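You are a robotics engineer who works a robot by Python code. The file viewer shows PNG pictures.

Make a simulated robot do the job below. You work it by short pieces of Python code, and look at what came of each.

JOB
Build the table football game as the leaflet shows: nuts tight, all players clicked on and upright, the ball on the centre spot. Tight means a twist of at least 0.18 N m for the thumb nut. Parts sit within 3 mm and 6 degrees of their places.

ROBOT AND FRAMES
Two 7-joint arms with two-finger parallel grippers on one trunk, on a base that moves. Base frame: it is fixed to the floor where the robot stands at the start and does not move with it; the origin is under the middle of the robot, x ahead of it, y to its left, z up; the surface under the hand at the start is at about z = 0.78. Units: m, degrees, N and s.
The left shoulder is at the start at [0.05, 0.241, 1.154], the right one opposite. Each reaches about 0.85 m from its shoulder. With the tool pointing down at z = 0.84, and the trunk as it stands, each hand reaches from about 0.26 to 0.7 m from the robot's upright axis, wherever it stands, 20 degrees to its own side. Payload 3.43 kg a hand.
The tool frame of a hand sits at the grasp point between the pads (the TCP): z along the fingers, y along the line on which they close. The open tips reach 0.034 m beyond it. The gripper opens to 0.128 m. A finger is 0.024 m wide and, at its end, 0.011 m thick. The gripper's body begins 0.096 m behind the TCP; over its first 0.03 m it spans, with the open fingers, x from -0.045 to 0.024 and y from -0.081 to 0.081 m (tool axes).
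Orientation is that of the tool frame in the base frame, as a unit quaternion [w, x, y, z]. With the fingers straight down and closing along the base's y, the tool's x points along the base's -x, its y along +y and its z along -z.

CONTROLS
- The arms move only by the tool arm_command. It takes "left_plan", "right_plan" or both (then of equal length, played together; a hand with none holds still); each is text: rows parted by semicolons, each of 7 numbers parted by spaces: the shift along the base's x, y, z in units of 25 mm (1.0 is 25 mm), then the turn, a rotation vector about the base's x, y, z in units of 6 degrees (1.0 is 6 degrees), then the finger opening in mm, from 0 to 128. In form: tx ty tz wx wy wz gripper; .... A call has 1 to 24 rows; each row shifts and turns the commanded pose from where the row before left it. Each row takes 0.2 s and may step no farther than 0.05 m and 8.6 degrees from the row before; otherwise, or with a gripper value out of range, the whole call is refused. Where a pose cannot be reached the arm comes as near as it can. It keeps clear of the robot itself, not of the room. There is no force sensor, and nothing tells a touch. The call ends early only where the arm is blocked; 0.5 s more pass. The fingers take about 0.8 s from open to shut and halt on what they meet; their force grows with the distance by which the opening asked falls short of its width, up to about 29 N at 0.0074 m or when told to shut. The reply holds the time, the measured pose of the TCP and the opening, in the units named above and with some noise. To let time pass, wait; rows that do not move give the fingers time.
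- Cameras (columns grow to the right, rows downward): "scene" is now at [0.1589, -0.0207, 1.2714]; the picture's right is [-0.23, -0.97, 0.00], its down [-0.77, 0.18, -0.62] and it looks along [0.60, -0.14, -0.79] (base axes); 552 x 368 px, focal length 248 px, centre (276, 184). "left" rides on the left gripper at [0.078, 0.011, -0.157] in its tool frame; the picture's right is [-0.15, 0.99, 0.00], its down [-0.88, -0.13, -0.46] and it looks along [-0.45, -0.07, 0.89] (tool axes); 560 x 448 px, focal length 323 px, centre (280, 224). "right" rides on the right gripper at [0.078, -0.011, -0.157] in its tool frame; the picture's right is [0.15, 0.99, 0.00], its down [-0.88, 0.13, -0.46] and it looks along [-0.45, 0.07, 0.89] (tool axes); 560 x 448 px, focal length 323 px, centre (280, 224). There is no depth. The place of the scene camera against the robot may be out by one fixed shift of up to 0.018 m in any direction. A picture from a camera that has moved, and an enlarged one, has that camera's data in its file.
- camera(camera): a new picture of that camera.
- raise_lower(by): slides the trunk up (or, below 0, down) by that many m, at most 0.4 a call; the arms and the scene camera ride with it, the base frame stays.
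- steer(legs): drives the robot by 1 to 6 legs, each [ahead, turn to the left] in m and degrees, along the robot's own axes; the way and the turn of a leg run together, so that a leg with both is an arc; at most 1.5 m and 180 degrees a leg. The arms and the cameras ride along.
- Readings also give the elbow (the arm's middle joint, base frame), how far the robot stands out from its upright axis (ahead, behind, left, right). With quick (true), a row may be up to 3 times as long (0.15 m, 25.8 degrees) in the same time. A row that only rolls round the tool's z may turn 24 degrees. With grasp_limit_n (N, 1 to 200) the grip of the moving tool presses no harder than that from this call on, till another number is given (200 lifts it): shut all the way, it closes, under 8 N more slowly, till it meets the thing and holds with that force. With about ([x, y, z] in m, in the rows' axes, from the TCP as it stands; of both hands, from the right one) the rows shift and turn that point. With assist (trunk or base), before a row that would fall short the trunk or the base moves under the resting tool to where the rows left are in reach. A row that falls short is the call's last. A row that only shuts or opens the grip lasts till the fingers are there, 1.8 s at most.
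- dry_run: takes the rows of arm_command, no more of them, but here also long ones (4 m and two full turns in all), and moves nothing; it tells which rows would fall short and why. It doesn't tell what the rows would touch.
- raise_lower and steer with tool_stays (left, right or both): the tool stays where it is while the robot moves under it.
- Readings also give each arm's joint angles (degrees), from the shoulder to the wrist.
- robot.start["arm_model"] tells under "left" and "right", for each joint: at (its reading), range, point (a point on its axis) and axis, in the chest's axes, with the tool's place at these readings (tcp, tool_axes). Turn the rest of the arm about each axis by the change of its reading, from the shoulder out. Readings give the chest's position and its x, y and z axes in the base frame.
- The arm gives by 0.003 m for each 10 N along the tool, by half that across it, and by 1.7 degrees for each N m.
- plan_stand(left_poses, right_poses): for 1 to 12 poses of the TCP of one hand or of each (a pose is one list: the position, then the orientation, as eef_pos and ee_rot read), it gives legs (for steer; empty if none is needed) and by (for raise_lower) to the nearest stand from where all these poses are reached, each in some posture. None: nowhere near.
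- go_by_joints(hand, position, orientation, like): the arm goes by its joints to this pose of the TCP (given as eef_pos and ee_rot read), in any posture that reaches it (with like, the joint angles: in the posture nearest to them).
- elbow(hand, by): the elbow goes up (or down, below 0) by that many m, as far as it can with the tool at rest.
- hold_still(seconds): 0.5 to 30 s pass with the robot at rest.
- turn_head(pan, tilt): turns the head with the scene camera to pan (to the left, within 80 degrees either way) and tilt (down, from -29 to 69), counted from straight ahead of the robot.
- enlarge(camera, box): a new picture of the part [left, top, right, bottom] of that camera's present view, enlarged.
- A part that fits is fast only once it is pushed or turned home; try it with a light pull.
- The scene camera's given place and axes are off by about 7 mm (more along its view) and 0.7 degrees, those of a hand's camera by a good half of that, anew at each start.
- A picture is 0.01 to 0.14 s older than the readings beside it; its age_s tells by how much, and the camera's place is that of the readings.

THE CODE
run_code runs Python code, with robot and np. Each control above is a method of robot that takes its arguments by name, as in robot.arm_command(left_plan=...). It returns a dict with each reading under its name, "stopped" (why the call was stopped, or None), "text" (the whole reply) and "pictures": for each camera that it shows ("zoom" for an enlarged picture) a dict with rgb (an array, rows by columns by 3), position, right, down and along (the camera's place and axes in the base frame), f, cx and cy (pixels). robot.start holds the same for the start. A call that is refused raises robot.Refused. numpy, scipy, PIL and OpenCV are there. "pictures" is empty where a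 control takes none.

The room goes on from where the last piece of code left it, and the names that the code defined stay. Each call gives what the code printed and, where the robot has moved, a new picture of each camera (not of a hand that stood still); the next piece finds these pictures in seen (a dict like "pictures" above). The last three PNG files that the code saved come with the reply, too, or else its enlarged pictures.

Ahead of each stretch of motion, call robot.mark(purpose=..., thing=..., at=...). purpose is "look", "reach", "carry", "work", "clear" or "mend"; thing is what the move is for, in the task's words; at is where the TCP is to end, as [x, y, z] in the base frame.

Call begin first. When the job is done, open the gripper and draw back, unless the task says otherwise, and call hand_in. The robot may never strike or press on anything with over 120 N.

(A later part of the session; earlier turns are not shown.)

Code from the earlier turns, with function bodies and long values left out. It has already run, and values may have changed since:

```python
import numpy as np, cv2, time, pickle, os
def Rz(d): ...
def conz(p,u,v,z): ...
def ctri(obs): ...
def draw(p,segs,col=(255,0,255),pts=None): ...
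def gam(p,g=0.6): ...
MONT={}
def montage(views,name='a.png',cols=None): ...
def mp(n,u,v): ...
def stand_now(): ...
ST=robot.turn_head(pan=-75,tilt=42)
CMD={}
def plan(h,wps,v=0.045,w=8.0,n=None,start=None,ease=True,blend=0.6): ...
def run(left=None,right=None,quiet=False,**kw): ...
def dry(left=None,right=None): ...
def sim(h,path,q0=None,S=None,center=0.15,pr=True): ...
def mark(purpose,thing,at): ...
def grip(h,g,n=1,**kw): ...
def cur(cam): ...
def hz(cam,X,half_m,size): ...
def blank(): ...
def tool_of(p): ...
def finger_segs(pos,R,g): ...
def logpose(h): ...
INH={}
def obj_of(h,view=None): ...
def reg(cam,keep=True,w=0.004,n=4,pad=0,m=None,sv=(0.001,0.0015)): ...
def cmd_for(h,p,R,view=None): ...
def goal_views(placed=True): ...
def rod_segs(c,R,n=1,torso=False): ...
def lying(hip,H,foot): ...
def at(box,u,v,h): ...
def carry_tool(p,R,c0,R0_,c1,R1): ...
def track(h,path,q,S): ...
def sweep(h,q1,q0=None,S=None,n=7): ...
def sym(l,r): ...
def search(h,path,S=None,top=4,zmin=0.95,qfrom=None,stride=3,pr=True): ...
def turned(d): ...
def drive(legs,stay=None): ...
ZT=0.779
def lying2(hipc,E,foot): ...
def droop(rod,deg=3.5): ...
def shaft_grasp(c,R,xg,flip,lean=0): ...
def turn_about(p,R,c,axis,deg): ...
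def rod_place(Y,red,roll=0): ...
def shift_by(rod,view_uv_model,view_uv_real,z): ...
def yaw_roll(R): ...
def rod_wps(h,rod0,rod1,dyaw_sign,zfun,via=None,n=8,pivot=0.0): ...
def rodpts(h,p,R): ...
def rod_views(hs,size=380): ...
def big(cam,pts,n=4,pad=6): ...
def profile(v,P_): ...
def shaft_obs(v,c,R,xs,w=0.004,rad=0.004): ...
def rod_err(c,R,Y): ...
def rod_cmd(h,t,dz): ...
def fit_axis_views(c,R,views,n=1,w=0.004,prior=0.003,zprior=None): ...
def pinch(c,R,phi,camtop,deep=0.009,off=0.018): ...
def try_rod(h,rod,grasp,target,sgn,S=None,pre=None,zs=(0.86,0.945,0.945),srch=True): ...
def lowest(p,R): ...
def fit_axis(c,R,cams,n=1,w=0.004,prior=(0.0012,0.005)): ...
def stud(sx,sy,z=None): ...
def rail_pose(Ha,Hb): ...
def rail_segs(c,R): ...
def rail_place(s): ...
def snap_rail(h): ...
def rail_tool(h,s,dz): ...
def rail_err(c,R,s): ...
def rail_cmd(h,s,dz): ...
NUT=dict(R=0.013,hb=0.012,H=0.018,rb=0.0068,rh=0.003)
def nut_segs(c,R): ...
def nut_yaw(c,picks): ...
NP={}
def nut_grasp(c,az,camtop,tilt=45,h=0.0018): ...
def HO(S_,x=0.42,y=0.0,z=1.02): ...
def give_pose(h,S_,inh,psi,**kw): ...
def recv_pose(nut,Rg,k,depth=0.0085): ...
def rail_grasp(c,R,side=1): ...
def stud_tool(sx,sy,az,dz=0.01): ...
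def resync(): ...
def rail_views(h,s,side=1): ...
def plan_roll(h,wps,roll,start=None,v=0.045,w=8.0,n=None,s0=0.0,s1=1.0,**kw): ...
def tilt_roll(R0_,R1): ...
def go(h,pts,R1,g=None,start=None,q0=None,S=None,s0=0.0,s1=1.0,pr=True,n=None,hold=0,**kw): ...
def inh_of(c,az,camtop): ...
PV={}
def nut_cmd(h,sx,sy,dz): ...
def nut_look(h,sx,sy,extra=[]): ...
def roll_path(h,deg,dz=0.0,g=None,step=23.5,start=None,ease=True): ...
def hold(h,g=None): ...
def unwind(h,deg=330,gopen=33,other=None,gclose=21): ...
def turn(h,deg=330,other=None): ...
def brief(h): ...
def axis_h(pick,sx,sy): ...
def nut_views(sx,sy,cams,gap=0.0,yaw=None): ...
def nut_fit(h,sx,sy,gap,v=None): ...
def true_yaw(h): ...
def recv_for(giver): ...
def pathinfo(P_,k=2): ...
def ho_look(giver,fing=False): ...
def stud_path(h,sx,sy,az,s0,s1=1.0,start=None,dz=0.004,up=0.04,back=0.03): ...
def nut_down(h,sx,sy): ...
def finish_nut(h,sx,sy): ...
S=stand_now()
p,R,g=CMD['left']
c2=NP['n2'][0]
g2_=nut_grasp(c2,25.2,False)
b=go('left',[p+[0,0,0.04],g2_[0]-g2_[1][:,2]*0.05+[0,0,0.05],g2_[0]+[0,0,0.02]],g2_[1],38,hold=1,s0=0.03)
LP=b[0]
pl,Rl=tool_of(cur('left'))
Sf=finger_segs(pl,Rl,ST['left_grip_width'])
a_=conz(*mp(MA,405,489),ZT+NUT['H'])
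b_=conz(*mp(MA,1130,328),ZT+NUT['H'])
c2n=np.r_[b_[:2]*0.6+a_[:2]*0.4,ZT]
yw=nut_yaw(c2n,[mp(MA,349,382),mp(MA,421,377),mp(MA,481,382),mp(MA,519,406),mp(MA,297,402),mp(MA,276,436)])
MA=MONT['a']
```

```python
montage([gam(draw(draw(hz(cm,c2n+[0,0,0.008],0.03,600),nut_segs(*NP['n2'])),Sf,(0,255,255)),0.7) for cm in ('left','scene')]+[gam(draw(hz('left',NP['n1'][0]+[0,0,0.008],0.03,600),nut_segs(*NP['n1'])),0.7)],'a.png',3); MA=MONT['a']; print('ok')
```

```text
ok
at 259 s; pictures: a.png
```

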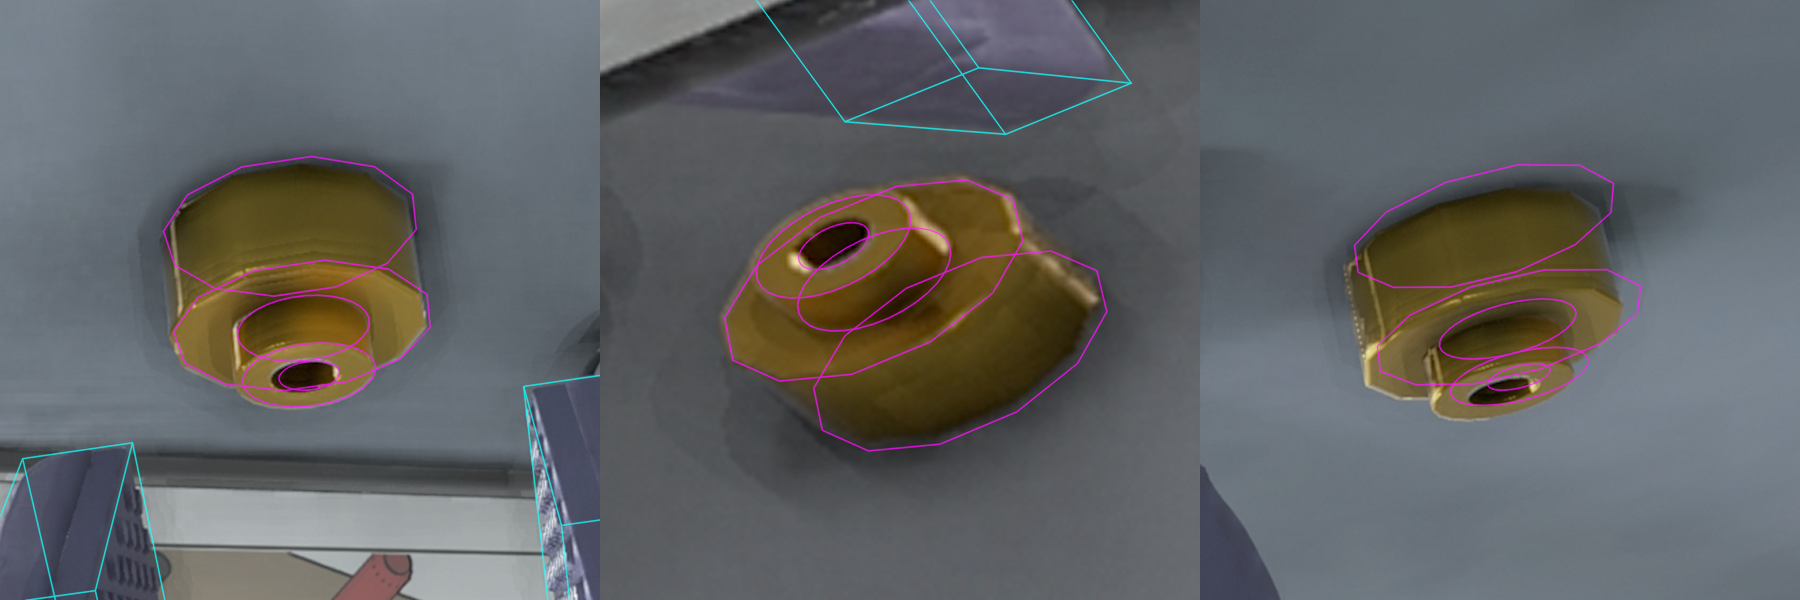

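```python
c1n=conz(*mp(MA,1506,390),ZT+NUT['H']); c1n[2]=ZT; print(c1n); NP['n1']=(c1n,NP['n1'][1])
PV['ball_L']=hz('left',[0.797,0.306,0.79],0.03,600)
c2=c2n; g2_=nut_grasp(c2,25.0,False,h=0.0026); a=cmd_for('left',*g2_); print(np.round((a[0]-CMD['left'][0])*1000,1))
run(left=plan('left',[(a[0],a[1],38)],n=3),quiet=True); logpose('left')
pl,Rl=tool_of(cur('left')); Sf=finger_segs(pl,Rl,ST['left_grip_width']); print(lowest(pl,Rl),np.round((pl-g2_[0])*1000,1))
montage([gam(draw(draw(hz(cm,c2+[0,0,0.008],0.035,700),nut_segs(*NP['n2'])),Sf,(0,255,255)),0.7) for cm in ('left','scene')],'a.png',2); MA=MONT['a']
```

```text
[0.7983 0.3536 0.779 ]
[  1.2  -0.6 -18.7]
left tool-cmd [-0.6  1.9  1.7] [ 0.12  0.11 -0.  ] cam-read [-0.1 -0.8 -0.3]
0.004703679292837326 [-2.   0.3  2.2]
at 260 s; pictures: scene, left, a.png
```

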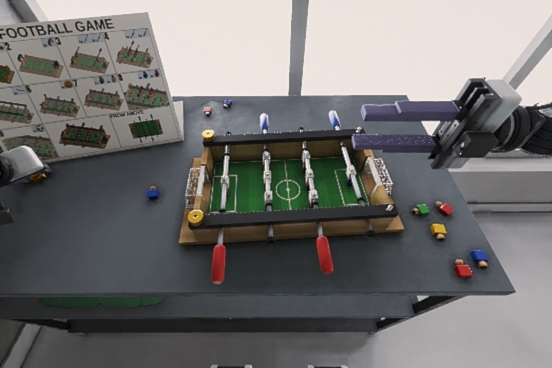

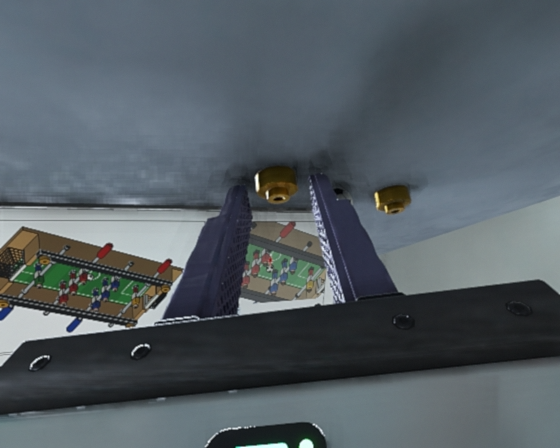

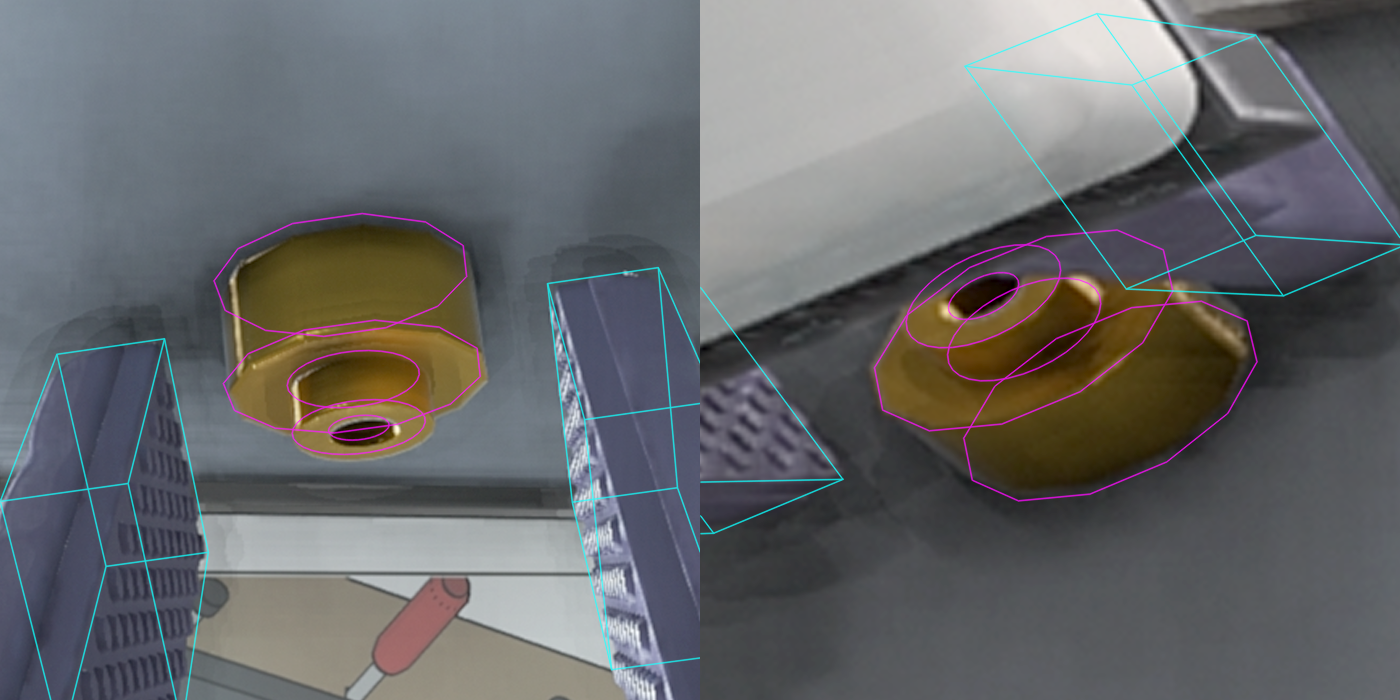

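```python
p,R,g=CMD['left']; p=p+[0.0016,0.0002,-0.0016]
run(left=[(p,R,38),(p,R,38),(p,R,0)]); logpose('left')
pl,Rl=tool_of(cur('left')); Sf=finger_segs(pl,Rl,ST['left_grip_width']); print(lowest(pl,Rl),np.round((pl-g2_[0])*1000,1))
t_=Rl.T@(c2+[0,0,0.0008]-pl); t_[1]=0; INH['left']=(t_,inh_of(c2,25.0,False)[1]); print(np.round(t_*1000,1))
montage([gam(draw(draw(hz(cm,c2+[0,0,0.008],0.03,700),nut_segs(*obj_of('left'))),Sf,(0,255,255)),0.7) for cm in ('left','scene')],'a.png',2); MA=MONT['a']
S=stand_now(); gp,nt=give_pose('left',S,INH['left'],90,x=0.44); p,R,g=CMD['left']
b=go('left',[p+[-0.015,-0.005,0.06],(p+gp[0])/2+[-0.02,0,0.07],gp[0]],gp[1],0,hold=1,s0=0.1); LP=b[0]; pathinfo(LP)
```

```text
l p=[0.771  0.2493 0.814 ] err=[0.5 1.4 1. ] rot=[ 0.11  0.05 -0.22] g=24.3 q=[88, 75, -121, 92, -148, 43, -87] elb=[0.39 0.29 1.15]
r p=[ 0.5299 -0.4444  1.017 ] err=[-0.1 -0.4 -3. ] rot=[-0.09 -0.07 -0.18] g=42.3 q=[42, 62, -52, 96, -19, 62, -5] elb=[ 0.19 -0.74  1.05]
t 261.0 stand [  0.1334  -0.2058 -12.5742   1.1575] stopped None
left tool-cmd [1.1 0.9 1.2] [ 0.11  0.11 -0.17] cam-read [ 1.4 -1.4  0.6]
0.002521156837602123 [ 1.3 -0.4  0. ]
[13.9  0.  34.6]
  go left n=16 roll=-70 m=18 ez=1.15 jump=8 [102, 46, -96, 107, -55, 52, -39]
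[0.764 0.246 0.838] tipz 0.805 z [ 0.64  0.29 -0.71] cam [0.606 0.173 0.885]
[0.739 0.202 0.892] tipz 0.856 z [ 0.6   0.2  -0.77] cam [0.584 0.133 0.957]
[0.709 0.131 0.927] tipz 0.887 z [ 0.52  0.04 -0.85] cam [0.566 0.071 1.021]
[0.679 0.059 0.961] tipz 0.92 z [ 0.41 -0.12 -0.9 ] cam [0.554 0.014 1.084]
[ 0.65  -0.013  0.992] tipz 0.952 z [ 0.29 -0.28 -0.91] cam [ 0.549 -0.039  1.14 ]
[ 0.625 -0.092  1.007] tipz 0.966 z [ 0.16 -0.43 -0.89] cam [ 0.554 -0.096  1.173]
[ 0.6   -0.172  1.02 ] tipz 0.981 z [ 0.02 -0.56 -0.83] cam [ 0.564 -0.153  1.196]
[ 0.575 -0.252  1.032] tipz 0.998 z [-0.13 -0.67 -0.73] cam [ 0.578 -0.21   1.208]
at 261 s; pictures: scene, left, a.png
```

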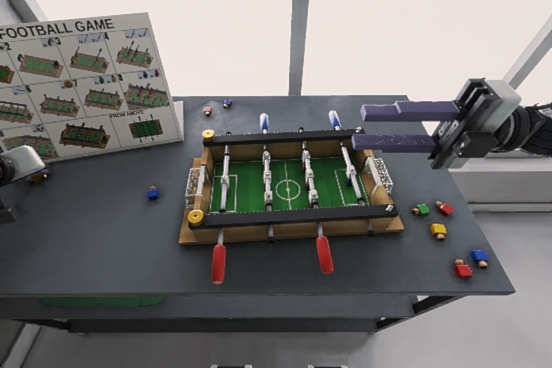

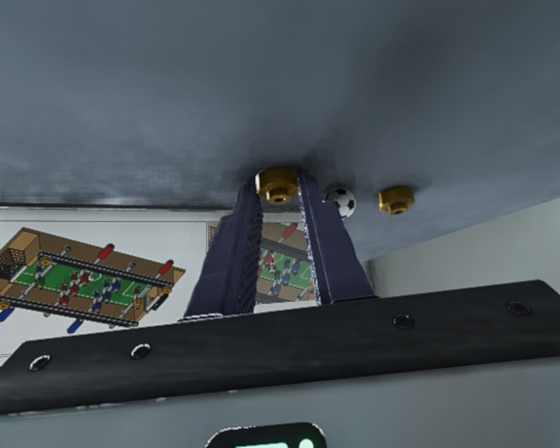

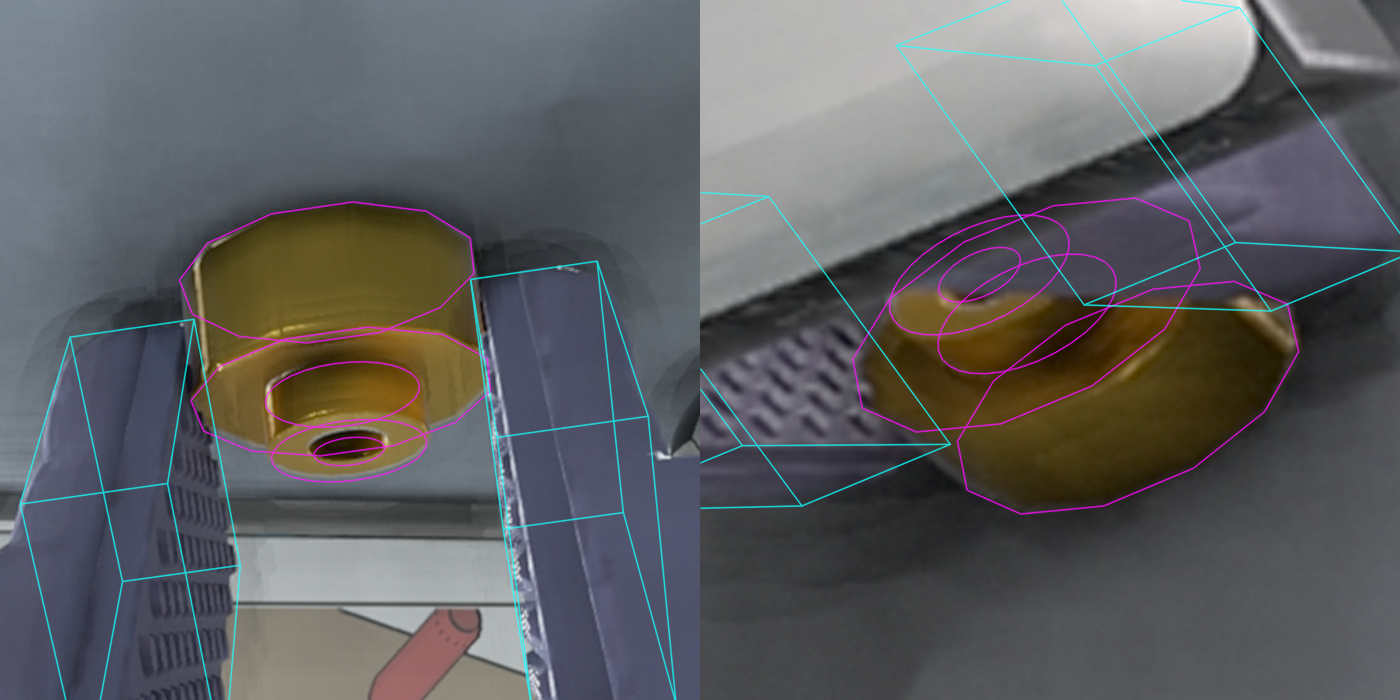

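```python
fw=Rz(S[2])[:,0]; rR=recv_pose(nt,gp[1],1 if gp[1][:,1]@fw>0 else -1)
RP=hold('right')*(len(LP)-6)+plan('right',[(rR[0]-rR[1][:,2]*0.025,rR[1],42)],n=6)
mark('carry','thumb nut',gp[0])
run(left=LP,right=RP)
reg('left',keep=False); ho_look('left')
```

```text
l p=[ 0.5709 -0.2686  1.0381] err=[ 0.6 -0.5  3.4] rot=[ 0.26 -0.01  0.09] g=24.3 q=[102, 46, -96, 106, -55, 53, -39] elb=[0.5  0.17 1.2 ]
r p=[ 0.5519 -0.3522  1.0185] err=[ 0.  -1.3 -1.5] rot=[-0.02 -0.16 -0.09] g=42.3 q=[46, 52, -57, 102, -27, 48, 1] elb=[ 0.23 -0.71  1.02]
t 264.7 stand [  0.1325  -0.2061 -12.5686   1.1552] stopped None
left reg n 103 of 103 med 0.065 dv [ 0.3   0.75 -0.43 -1.45 -0.17  0.19]
nut in receiver [ 2.1 -3.4 52.5] [-0.003 -0.002  1.   ]
at 265 s; pictures: scene, right, left, a.png
```

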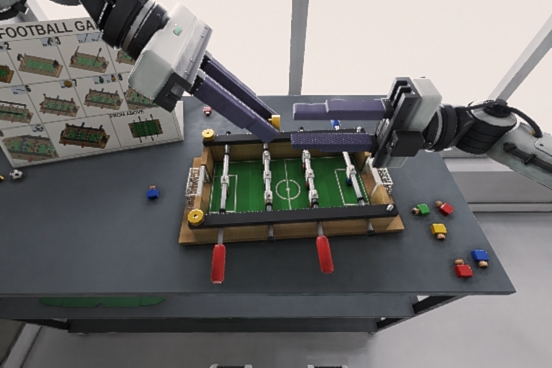

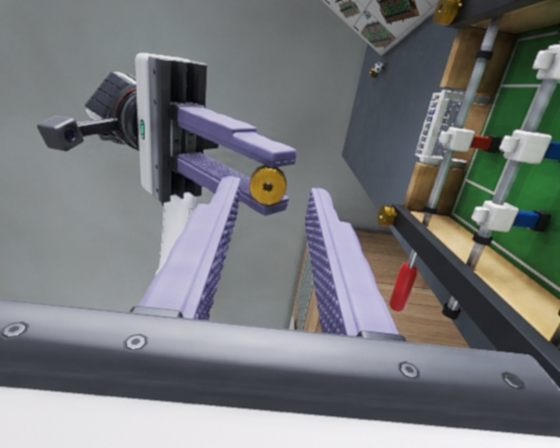

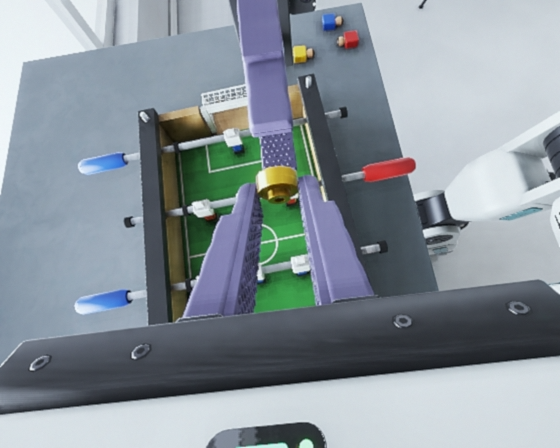

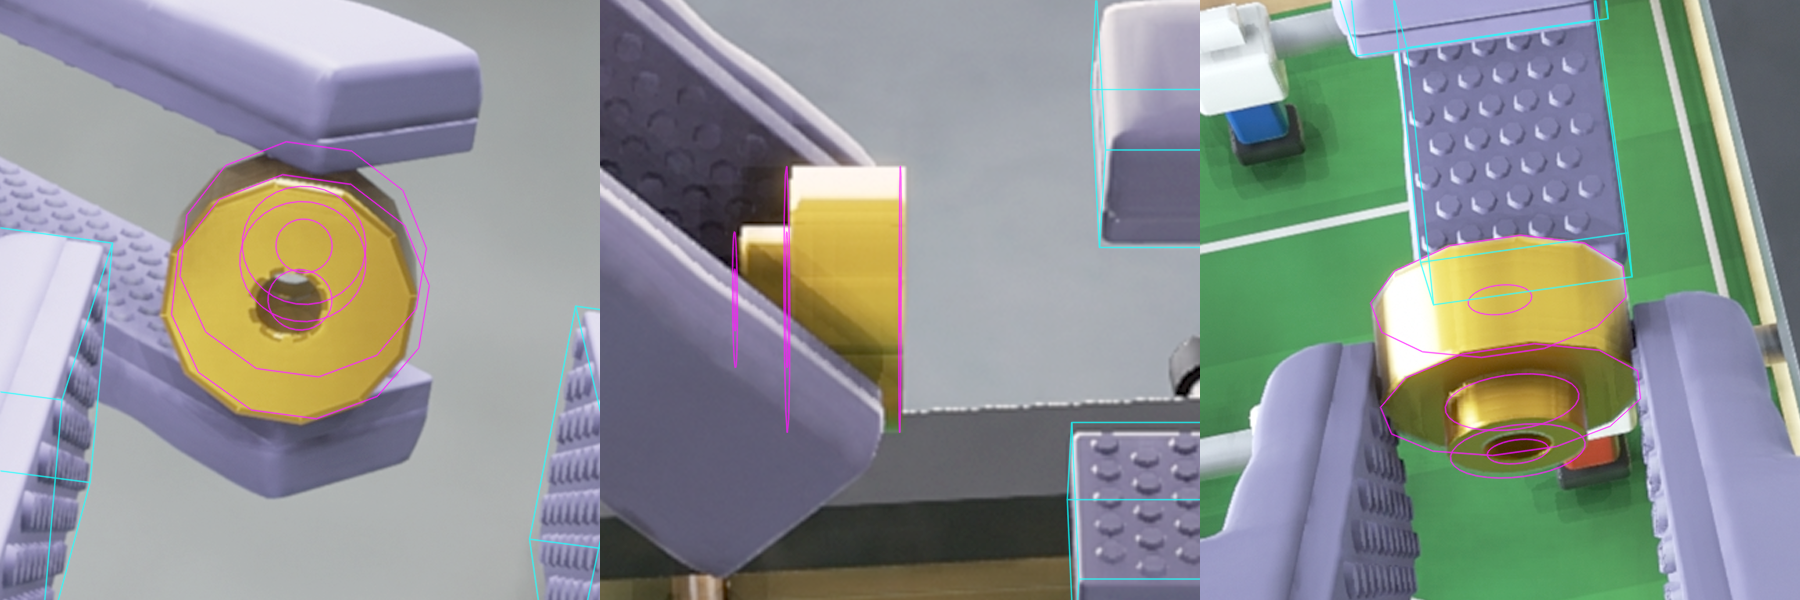

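```python
p,R,g=CMD['right']; d=R@[0.0012,-0.0038,0.0266]
run(right=plan('right',[(p+d,R,42)],n=3),quiet=True)
reg('left',keep=False); ho_look('left')
```

```text
left reg n 99 of 99 med 0.062 dv [ 0.1   1.02  0.22 -3.46 -0.79 -0.87]
nut in receiver [ 0.6  0.6 26. ] [-0.002 -0.004  1.   ]
at 266 s; pictures: scene, right, a.png
```

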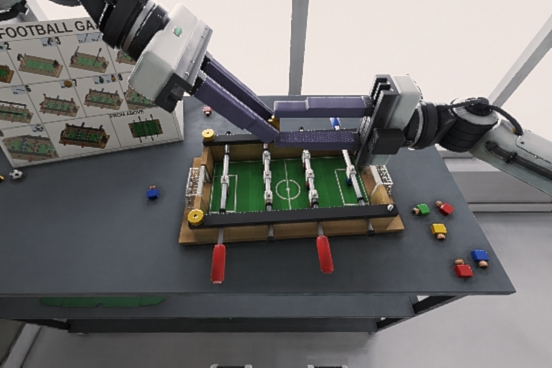

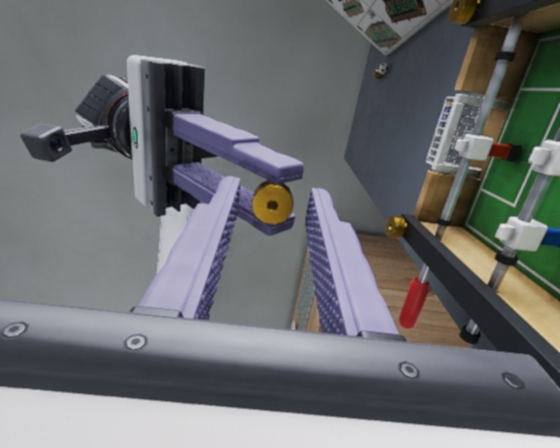

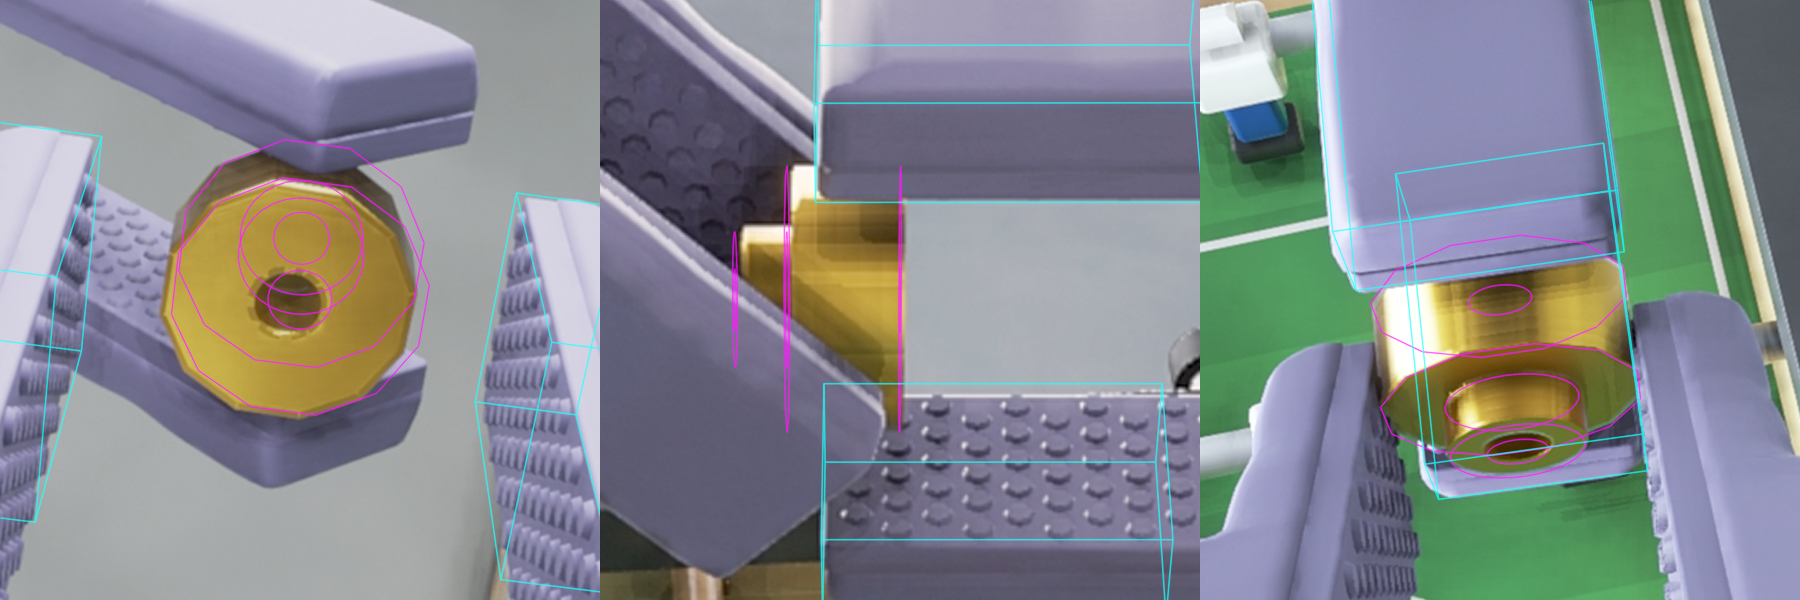

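```python
grip('right',0)
c,Rn=obj_of('left'); pl,Rl=tool_of(cur('right')); INH['right']=(np.array([0.0003,0,0.0258]),Rl.T@Rn); print(np.round(INH['right'][1],3))
S=stand_now()
RP,t=stud_path('right',1,-1,-40,0.05); qr=sim('right',RP,center=0); pathinfo(RP,3)
SP=[(t[0],t[1]@Rz(a),0) for a in range(15,286,15)]; sim('right',SP,q0=qr,center=0)
c1=NP['n1'][0]; g1=nut_grasp(c1,37.6,False,h=0.0026); p,R,g=CMD['left']
b=go('left',[p-R[:,2]*0.04,g1[0]-g1[1][:,2]*0.06+[0,0,0.07],g1[0]+[0,0,0.02]],g1[1],36,start=[p,R,42],hold=1,s0=0.1,n=len(RP)); LP=b[0]; pathinfo(LP,2)
dry(left=LP,right=RP); blank()
```

```text
l p=[ 0.5709 -0.2685  1.0363] err=[ 0.6 -0.4  1.6] rot=[ 0.41 -0.03  0.08] g=24.3 q=[102, 46, -96, 106, -55, 53, -39] elb=[0.5  0.17 1.2 ]
r p=[ 0.558  -0.3259  1.0223] err=[-0.8 -0.7 -1.5] rot=[-0.01 -0.08 -0.17] g=24.5 q=[48, 49, -59, 102, -29, 44, 4] elb=[ 0.24 -0.7   1.02]
t 266.6 stand [  0.1325  -0.2061 -12.5686   1.1552] stopped None
[[-0.001 -1.    -0.003]
 [ 1.    -0.001 -0.007]
 [ 0.007 -0.003  1.   ]]
sim right n=24 end=[87, 21, -82, 54, -96, 94, -120] margin=21@21 err=0.2 jump=8 elbz=1.02
[ 0.556 -0.339  1.024] tipz 1.004 z [ 0.22  0.98 -0.  ] cam [ 0.609 -0.512  1.024]
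[ 0.568 -0.373  1.017] tipz 0.989 z [ 0.21  0.96 -0.17] cam [ 0.62  -0.538  1.069]
[ 0.589 -0.397  1.007] tipz 0.973 z [ 0.2   0.9  -0.37] cam [ 0.631 -0.534  1.117]
[ 0.61  -0.421  0.998] tipz 0.962 z [ 0.18  0.8  -0.57] cam [ 0.637 -0.515  1.15 ]
[ 0.631 -0.445  0.988] tipz 0.953 z [ 0.15  0.67 -0.73] cam [ 0.637 -0.49   1.163]
[ 0.652 -0.469  0.979] tipz 0.942 z [ 0.11  0.5  -0.86] cam [ 0.635 -0.469  1.159]
[ 0.673 -0.492  0.969] tipz 0.931 z [ 0.07  0.31 -0.95] cam [ 0.632 -0.459  1.143]
[ 0.687 -0.513  0.946] tipz 0.91 z [ 0.02  0.1  -0.99] cam [ 0.625 -0.46   1.108]
sim right n=19 end=[83, 20, -73, 54, -105, 98, 164] margin=8@18 err=0.3 jump=15 elbz=1.12
  go left n=24 roll=54 m=27 ez=1.14 jump=7 [89, 75, -119, 78, -137, 43, -94]
[ 0.573 -0.255  1.048] tipz 1.016 z [-0.15 -0.69 -0.71] cam [ 0.584 -0.208  1.223]
[ 0.589 -0.2    1.053] tipz 1.019 z [-0.1  -0.64 -0.76] cam [ 0.589 -0.166  1.231]
[ 0.608 -0.14   1.038] tipz 1.001 z [-0.02 -0.56 -0.83] cam [ 0.587 -0.124  1.217]
[ 0.627 -0.08   1.024] tipz 0.984 z [ 0.06 -0.47 -0.88] cam [ 0.585 -0.082  1.2  ]
[ 0.646 -0.02   1.009] tipz 0.969 z [ 0.14 -0.36 -0.92] cam [ 0.586 -0.04   1.178]
[0.665 0.041 0.994] tipz 0.955 z [ 0.22 -0.26 -0.94] cam [0.587 0.003 1.154]
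[0.684 0.101 0.98 ] tipz 0.941 z [ 0.29 -0.15 -0.95] cam [0.591 0.047 1.126]
[0.703 0.161 0.965] tipz 0.925 z [ 0.36 -0.03 -0.93] cam [0.597 0.092 1.095]
[0.722 0.221 0.95 ] tipz 0.91 z [ 0.42  0.08 -0.9 ] cam [0.605 0.14  1.062]
[0.741 0.281 0.936] tipz 0.897 z [ 0.47  0.2  -0.86] cam [0.615 0.189 1.028]
[0.76  0.324 0.904] tipz 0.867 z [ 0.52  0.31 -0.8 ] cam [0.628 0.224 0.976]
[0.782 0.341 0.846] tipz 0.813 z [ 0.55  0.41 -0.72] cam [0.644 0.235 0.897]
DRY every row is in reach
at 267 s; pictures: scene, right, z.png
```

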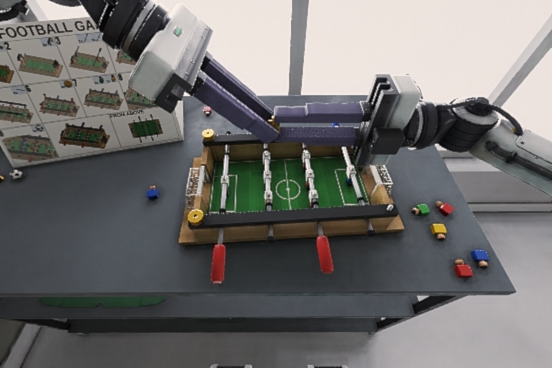

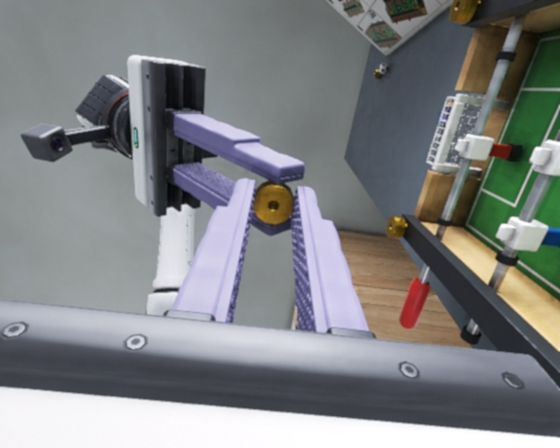

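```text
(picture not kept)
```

```python
mark('carry','thumb nut',RP[-1][0])
grip('left',42,quiet=True)
run(left=LP,right=RP); logpose('left')
pl,Rl=tool_of(cur('left')); Sf=finger_segs(pl,Rl,ST['left_grip_width'])
e=gam(draw(draw(hz('left',c1+[0,0,0.008],0.04,600),nut_segs(*NP['n1'])),Sf,(0,255,255)),0.7)
nut_look('right',1,-1,[e,gam(hz('left',c1+[0,0,0.008],0.025,600),0.7)]); MA=MONT['a']
```

```text
l p=[0.7849 0.3431 0.8355] err=[-1.1 -1.   1.4] rot=[ 0.43  0.19 -0.03] g=36.3 q=[85, 75, -114, 77, -138, 43, -94] elb=[0.39 0.28 1.14]
r p=[ 0.6876 -0.5209  0.9201] err=[ 0.9 -1.  -2.4] rot=[0.   0.   0.01] g=24.5 q=[86, 20, -82, 53, -97, 93, -120] elb=[ 0.4  -0.6   1.14]
t 272.8 stand [  0.1325  -0.2053 -12.5686   1.1631] stopped None
left tool-cmd [-0.3 -0.7  1.9] [ 0.37  0.13 -0.11] cam-read [1.2 1.2 1. ]
right reg n 83 of 83 med 0.012 dv [-0.44 -0.8   0.66  0.16 -0.16  0.38]
boss end - stud top [ 0.4 -1.7  1.7] [-0.0015 -0.0064 -1.    ] cmd z 0.9225 tool z 0.9205
at 273 s; pictures: scene, right, left, a.png
```

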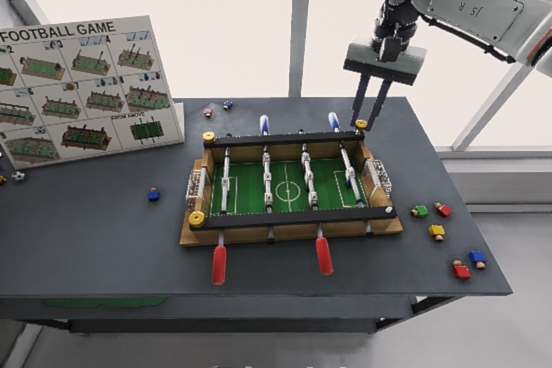

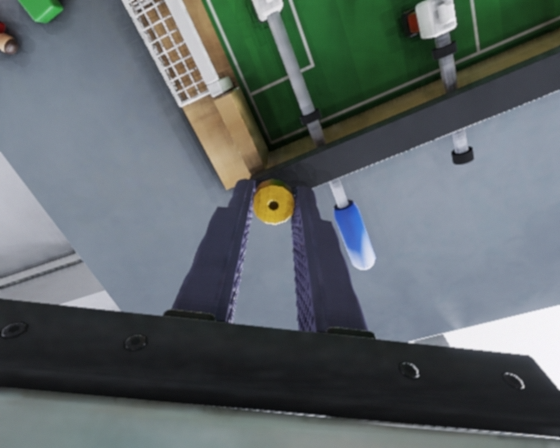

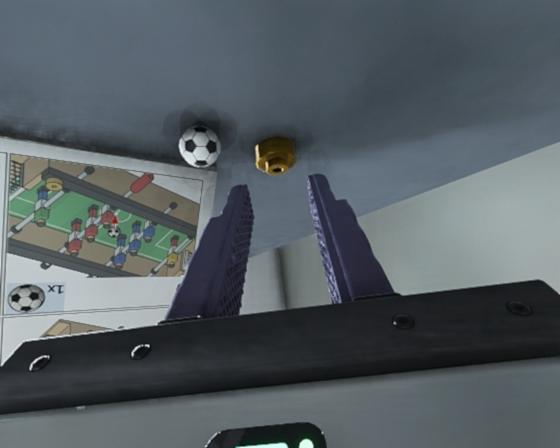

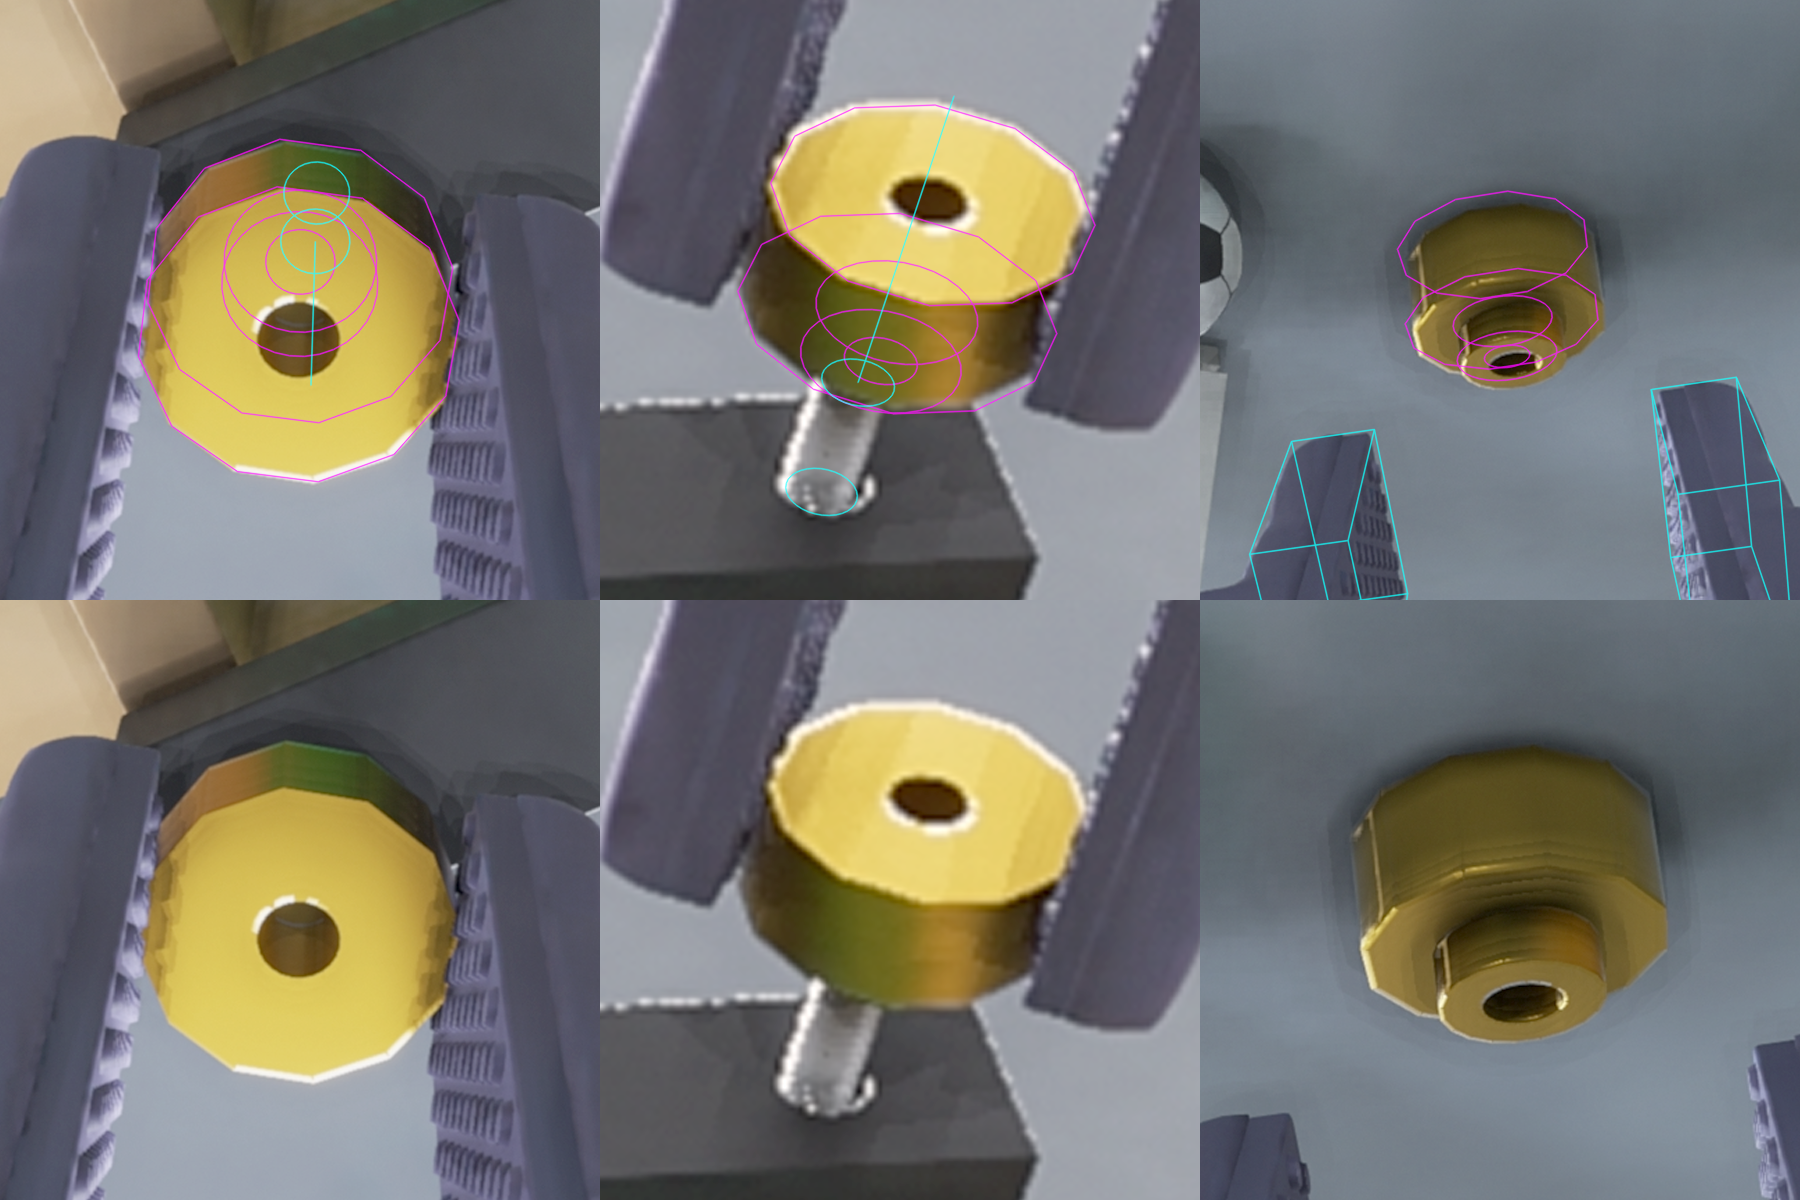

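```python
c1=conz(*mp(MA,1525,1002),ZT+NUT['H']+0.0003); c1[2]=ZT; print(c1-NP['n1'][0]); NP['n1']=(c1,NP['n1'][1])
g1=nut_grasp(c1,37.6,False,h=0.0026); al=cmd_for('left',*g1); print(np.round((al[0]-CMD['left'][0])*1000,1))
INH['right']=(np.array([0.0001,0,0.0258]),INH['right'][1])
a=nut_cmd('right',1,-1,0.0); print(np.round((a[0]-CMD['right'][0])*1000,1))
mark('work','thumb nut',a[0]-[0,0,0.0095])
run(quiet=True,right=[(a[0]+[0,0,z],a[1],0) for z in (0.0017,0,-0.003,-0.0065,-0.0095)],left=plan('left',[(al[0]+[0,0,-0.0003],al[1],36)],n=5)); brief('right'); logpose('left')
pl,Rl=tool_of(cur('left')); Sf=finger_segs(pl,Rl,ST['left_grip_width']); print(lowest(pl,Rl),np.round((pl-g1[0])*1000,1))
e=gam(draw(draw(hz('left',c1+[0,0,0.008],0.04,600),nut_segs(*NP['n1'])),Sf,(0,255,255)),0.7)
nut_look('right',1,-1,[e,e]); MA=MONT['a']
```

```text
[0.0008 0.0018 0.    ]
[  1.1   2.5 -21.9]
[-0.6  1.6 -1.7]
  r t=274.2 err=[ 1.6 -1.8 -1. ] yaw=0.01 g=24.5 q7=-120
left tool-cmd [1.  0.5 1.2] [ 0.01 -0.06 -0.15] cam-read [ 0.2 -0.3  1.2]
0.0014216759379667154 [ 1.3  1.2 -1. ]
right reg n 80 of 80 med 0.01 dv [-0.41 -0.45  0.    0.57 -0.22 -0.18]
boss end - stud top [ 0.4  0.  -8. ] [ 0.0018  0.0005 -1.    ] cmd z 0.9113 tool z 0.9108
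at 274 s; pictures: scene, right, left, a.png
```

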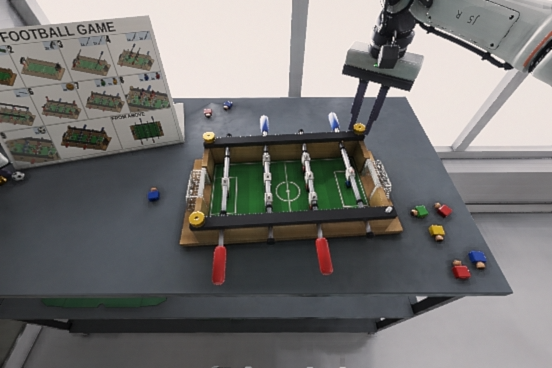

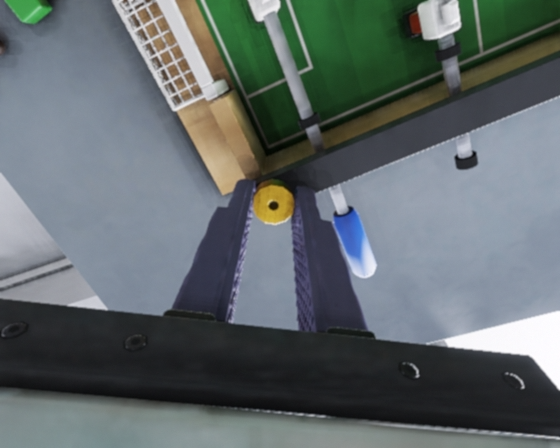

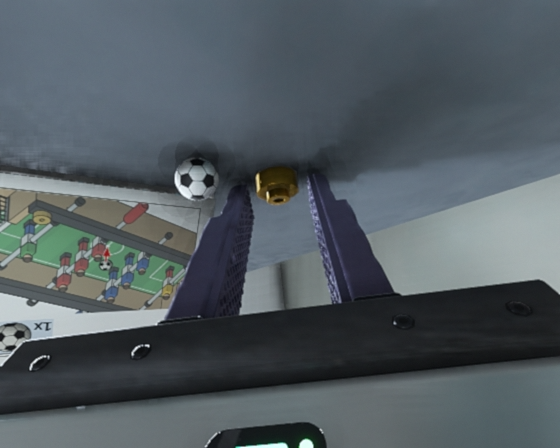

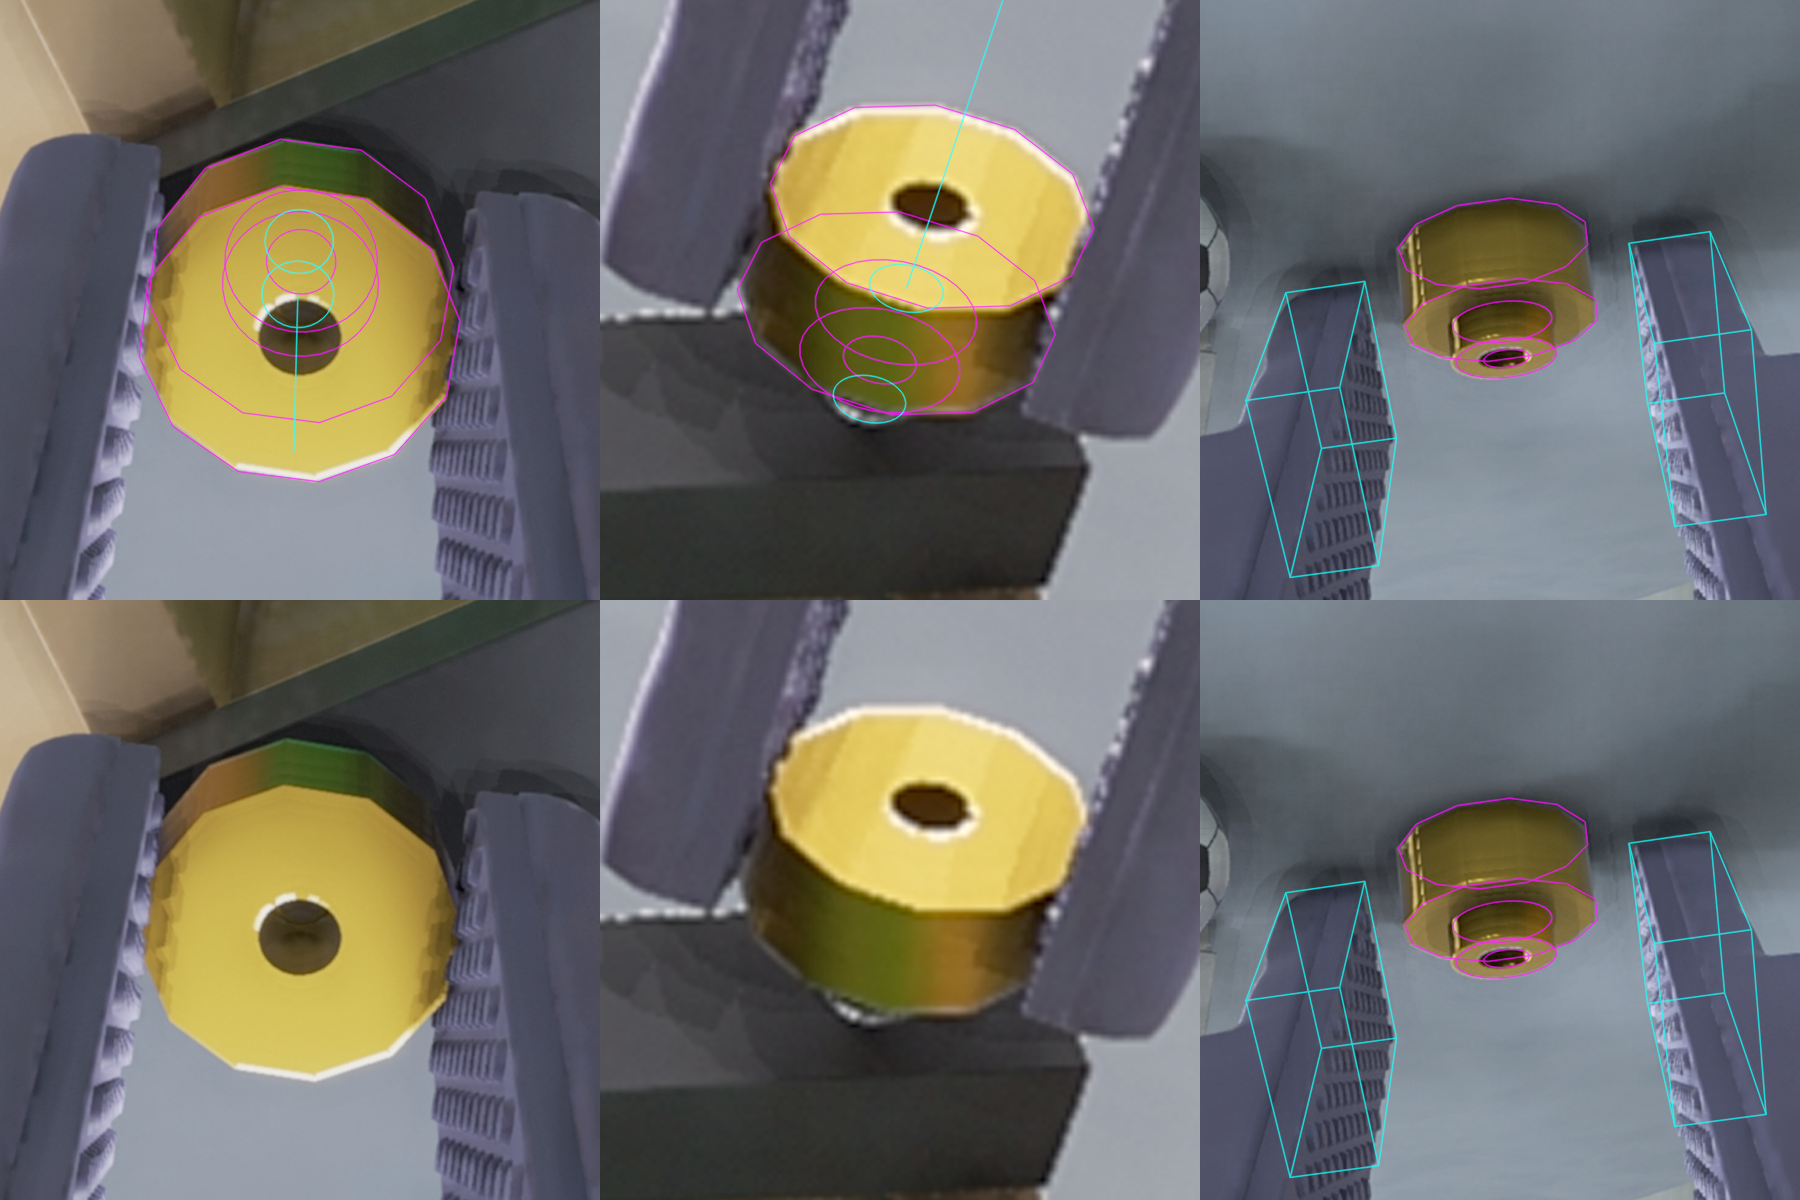

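```python
turn('right',285,other=hold('left',0)); brief('right'); brief('left'); logpose('left')
pl,Rl=tool_of(cur('left')); Sf=finger_segs(pl,Rl,ST['left_grip_width']); print(lowest(pl,Rl),np.round((pl-g1[0])*1000,1))
t_=Rl.T@(c1+[0,0,0.0003]-pl); t_[1]=0; INH['left']=(t_,inh_of(c1,37.6,False)[1]); print(np.round(t_*1000,1))
e=gam(draw(draw(hz('left',c1+[0,0,0.008],0.03,600),nut_segs(*obj_of('left'))),Sf,(0,255,255)),0.7)
nut_look('right',1,-1,[e,e]); MA=MONT['a']
S=stand_now(); gp,nt=give_pose('left',S,INH['left'],90,x=0.44); p,R,g=CMD['left']
b=go('left',[p+[-0.015,-0.005,0.06],(p+gp[0])/2+[-0.03,0,0.07],gp[0]],gp[1],0,hold=1,s0=0.1,n=28); LP=b[0]; pathinfo(LP,3)
```

```text
r t=277.1 err=[ 1.1 -1.3 -1.6] yaw=-0.09 g=24.5 q7=164
  l t=277.1 err=[1.  0.9 0.5] yaw=-0.11 g=24.5 q7=-91
left tool-cmd [1.1 0.6 1. ] [ 0.01 -0.04 -0.14] cam-read [ 0.2 -0.4  1.3]
0.0012337816286103198 [ 1.4  1.3 -1.2]
[14.1  0.  33.4]
right reg n 105 of 105 med 0.036 dv [-0.88 -0.3   0.14 -1.25 -1.34 -1.76]
boss end - stud top [ 0.6  0.1 -9.2] [ 0.0096 -0.0037 -0.9999] cmd z 0.9113 tool z 0.9096
  go left n=28 roll=-54 m=25 ez=1.14 jump=5 [97, 47, -91, 107, -59, 54, -37]
[0.783 0.345 0.828] tipz 0.795 z [ 0.56  0.43 -0.71] cam [0.645 0.239 0.875]
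[0.76  0.311 0.884] tipz 0.85 z [ 0.54  0.37 -0.75] cam [0.623 0.209 0.944]
[0.731 0.241 0.912] tipz 0.874 z [ 0.49  0.23 -0.84] cam [0.601 0.148 0.999]
[0.702 0.17  0.941] tipz 0.9 z [ 0.42  0.08 -0.91] cam [0.584 0.091 1.053]
[0.673 0.1   0.969] tipz 0.929 z [ 0.33 -0.07 -0.94] cam [0.569 0.038 1.104]
[0.646 0.028 0.993] tipz 0.954 z [ 0.24 -0.22 -0.94] cam [ 0.561 -0.014  1.147]
[ 0.625 -0.05   1.005] tipz 0.964 z [ 0.14 -0.36 -0.92] cam [ 0.562 -0.069  1.173]
[ 0.605 -0.128  1.015] tipz 0.976 z [ 0.04 -0.5  -0.87] cam [ 0.566 -0.123  1.192]
[ 0.585 -0.206  1.025] tipz 0.989 z [-0.07 -0.61 -0.79] cam [ 0.573 -0.178  1.204]
[ 0.569 -0.268  1.034] tipz 1.001 z [-0.15 -0.69 -0.71] cam [ 0.58  -0.222  1.208]
at 277 s; pictures: scene, right, left, a.png
```

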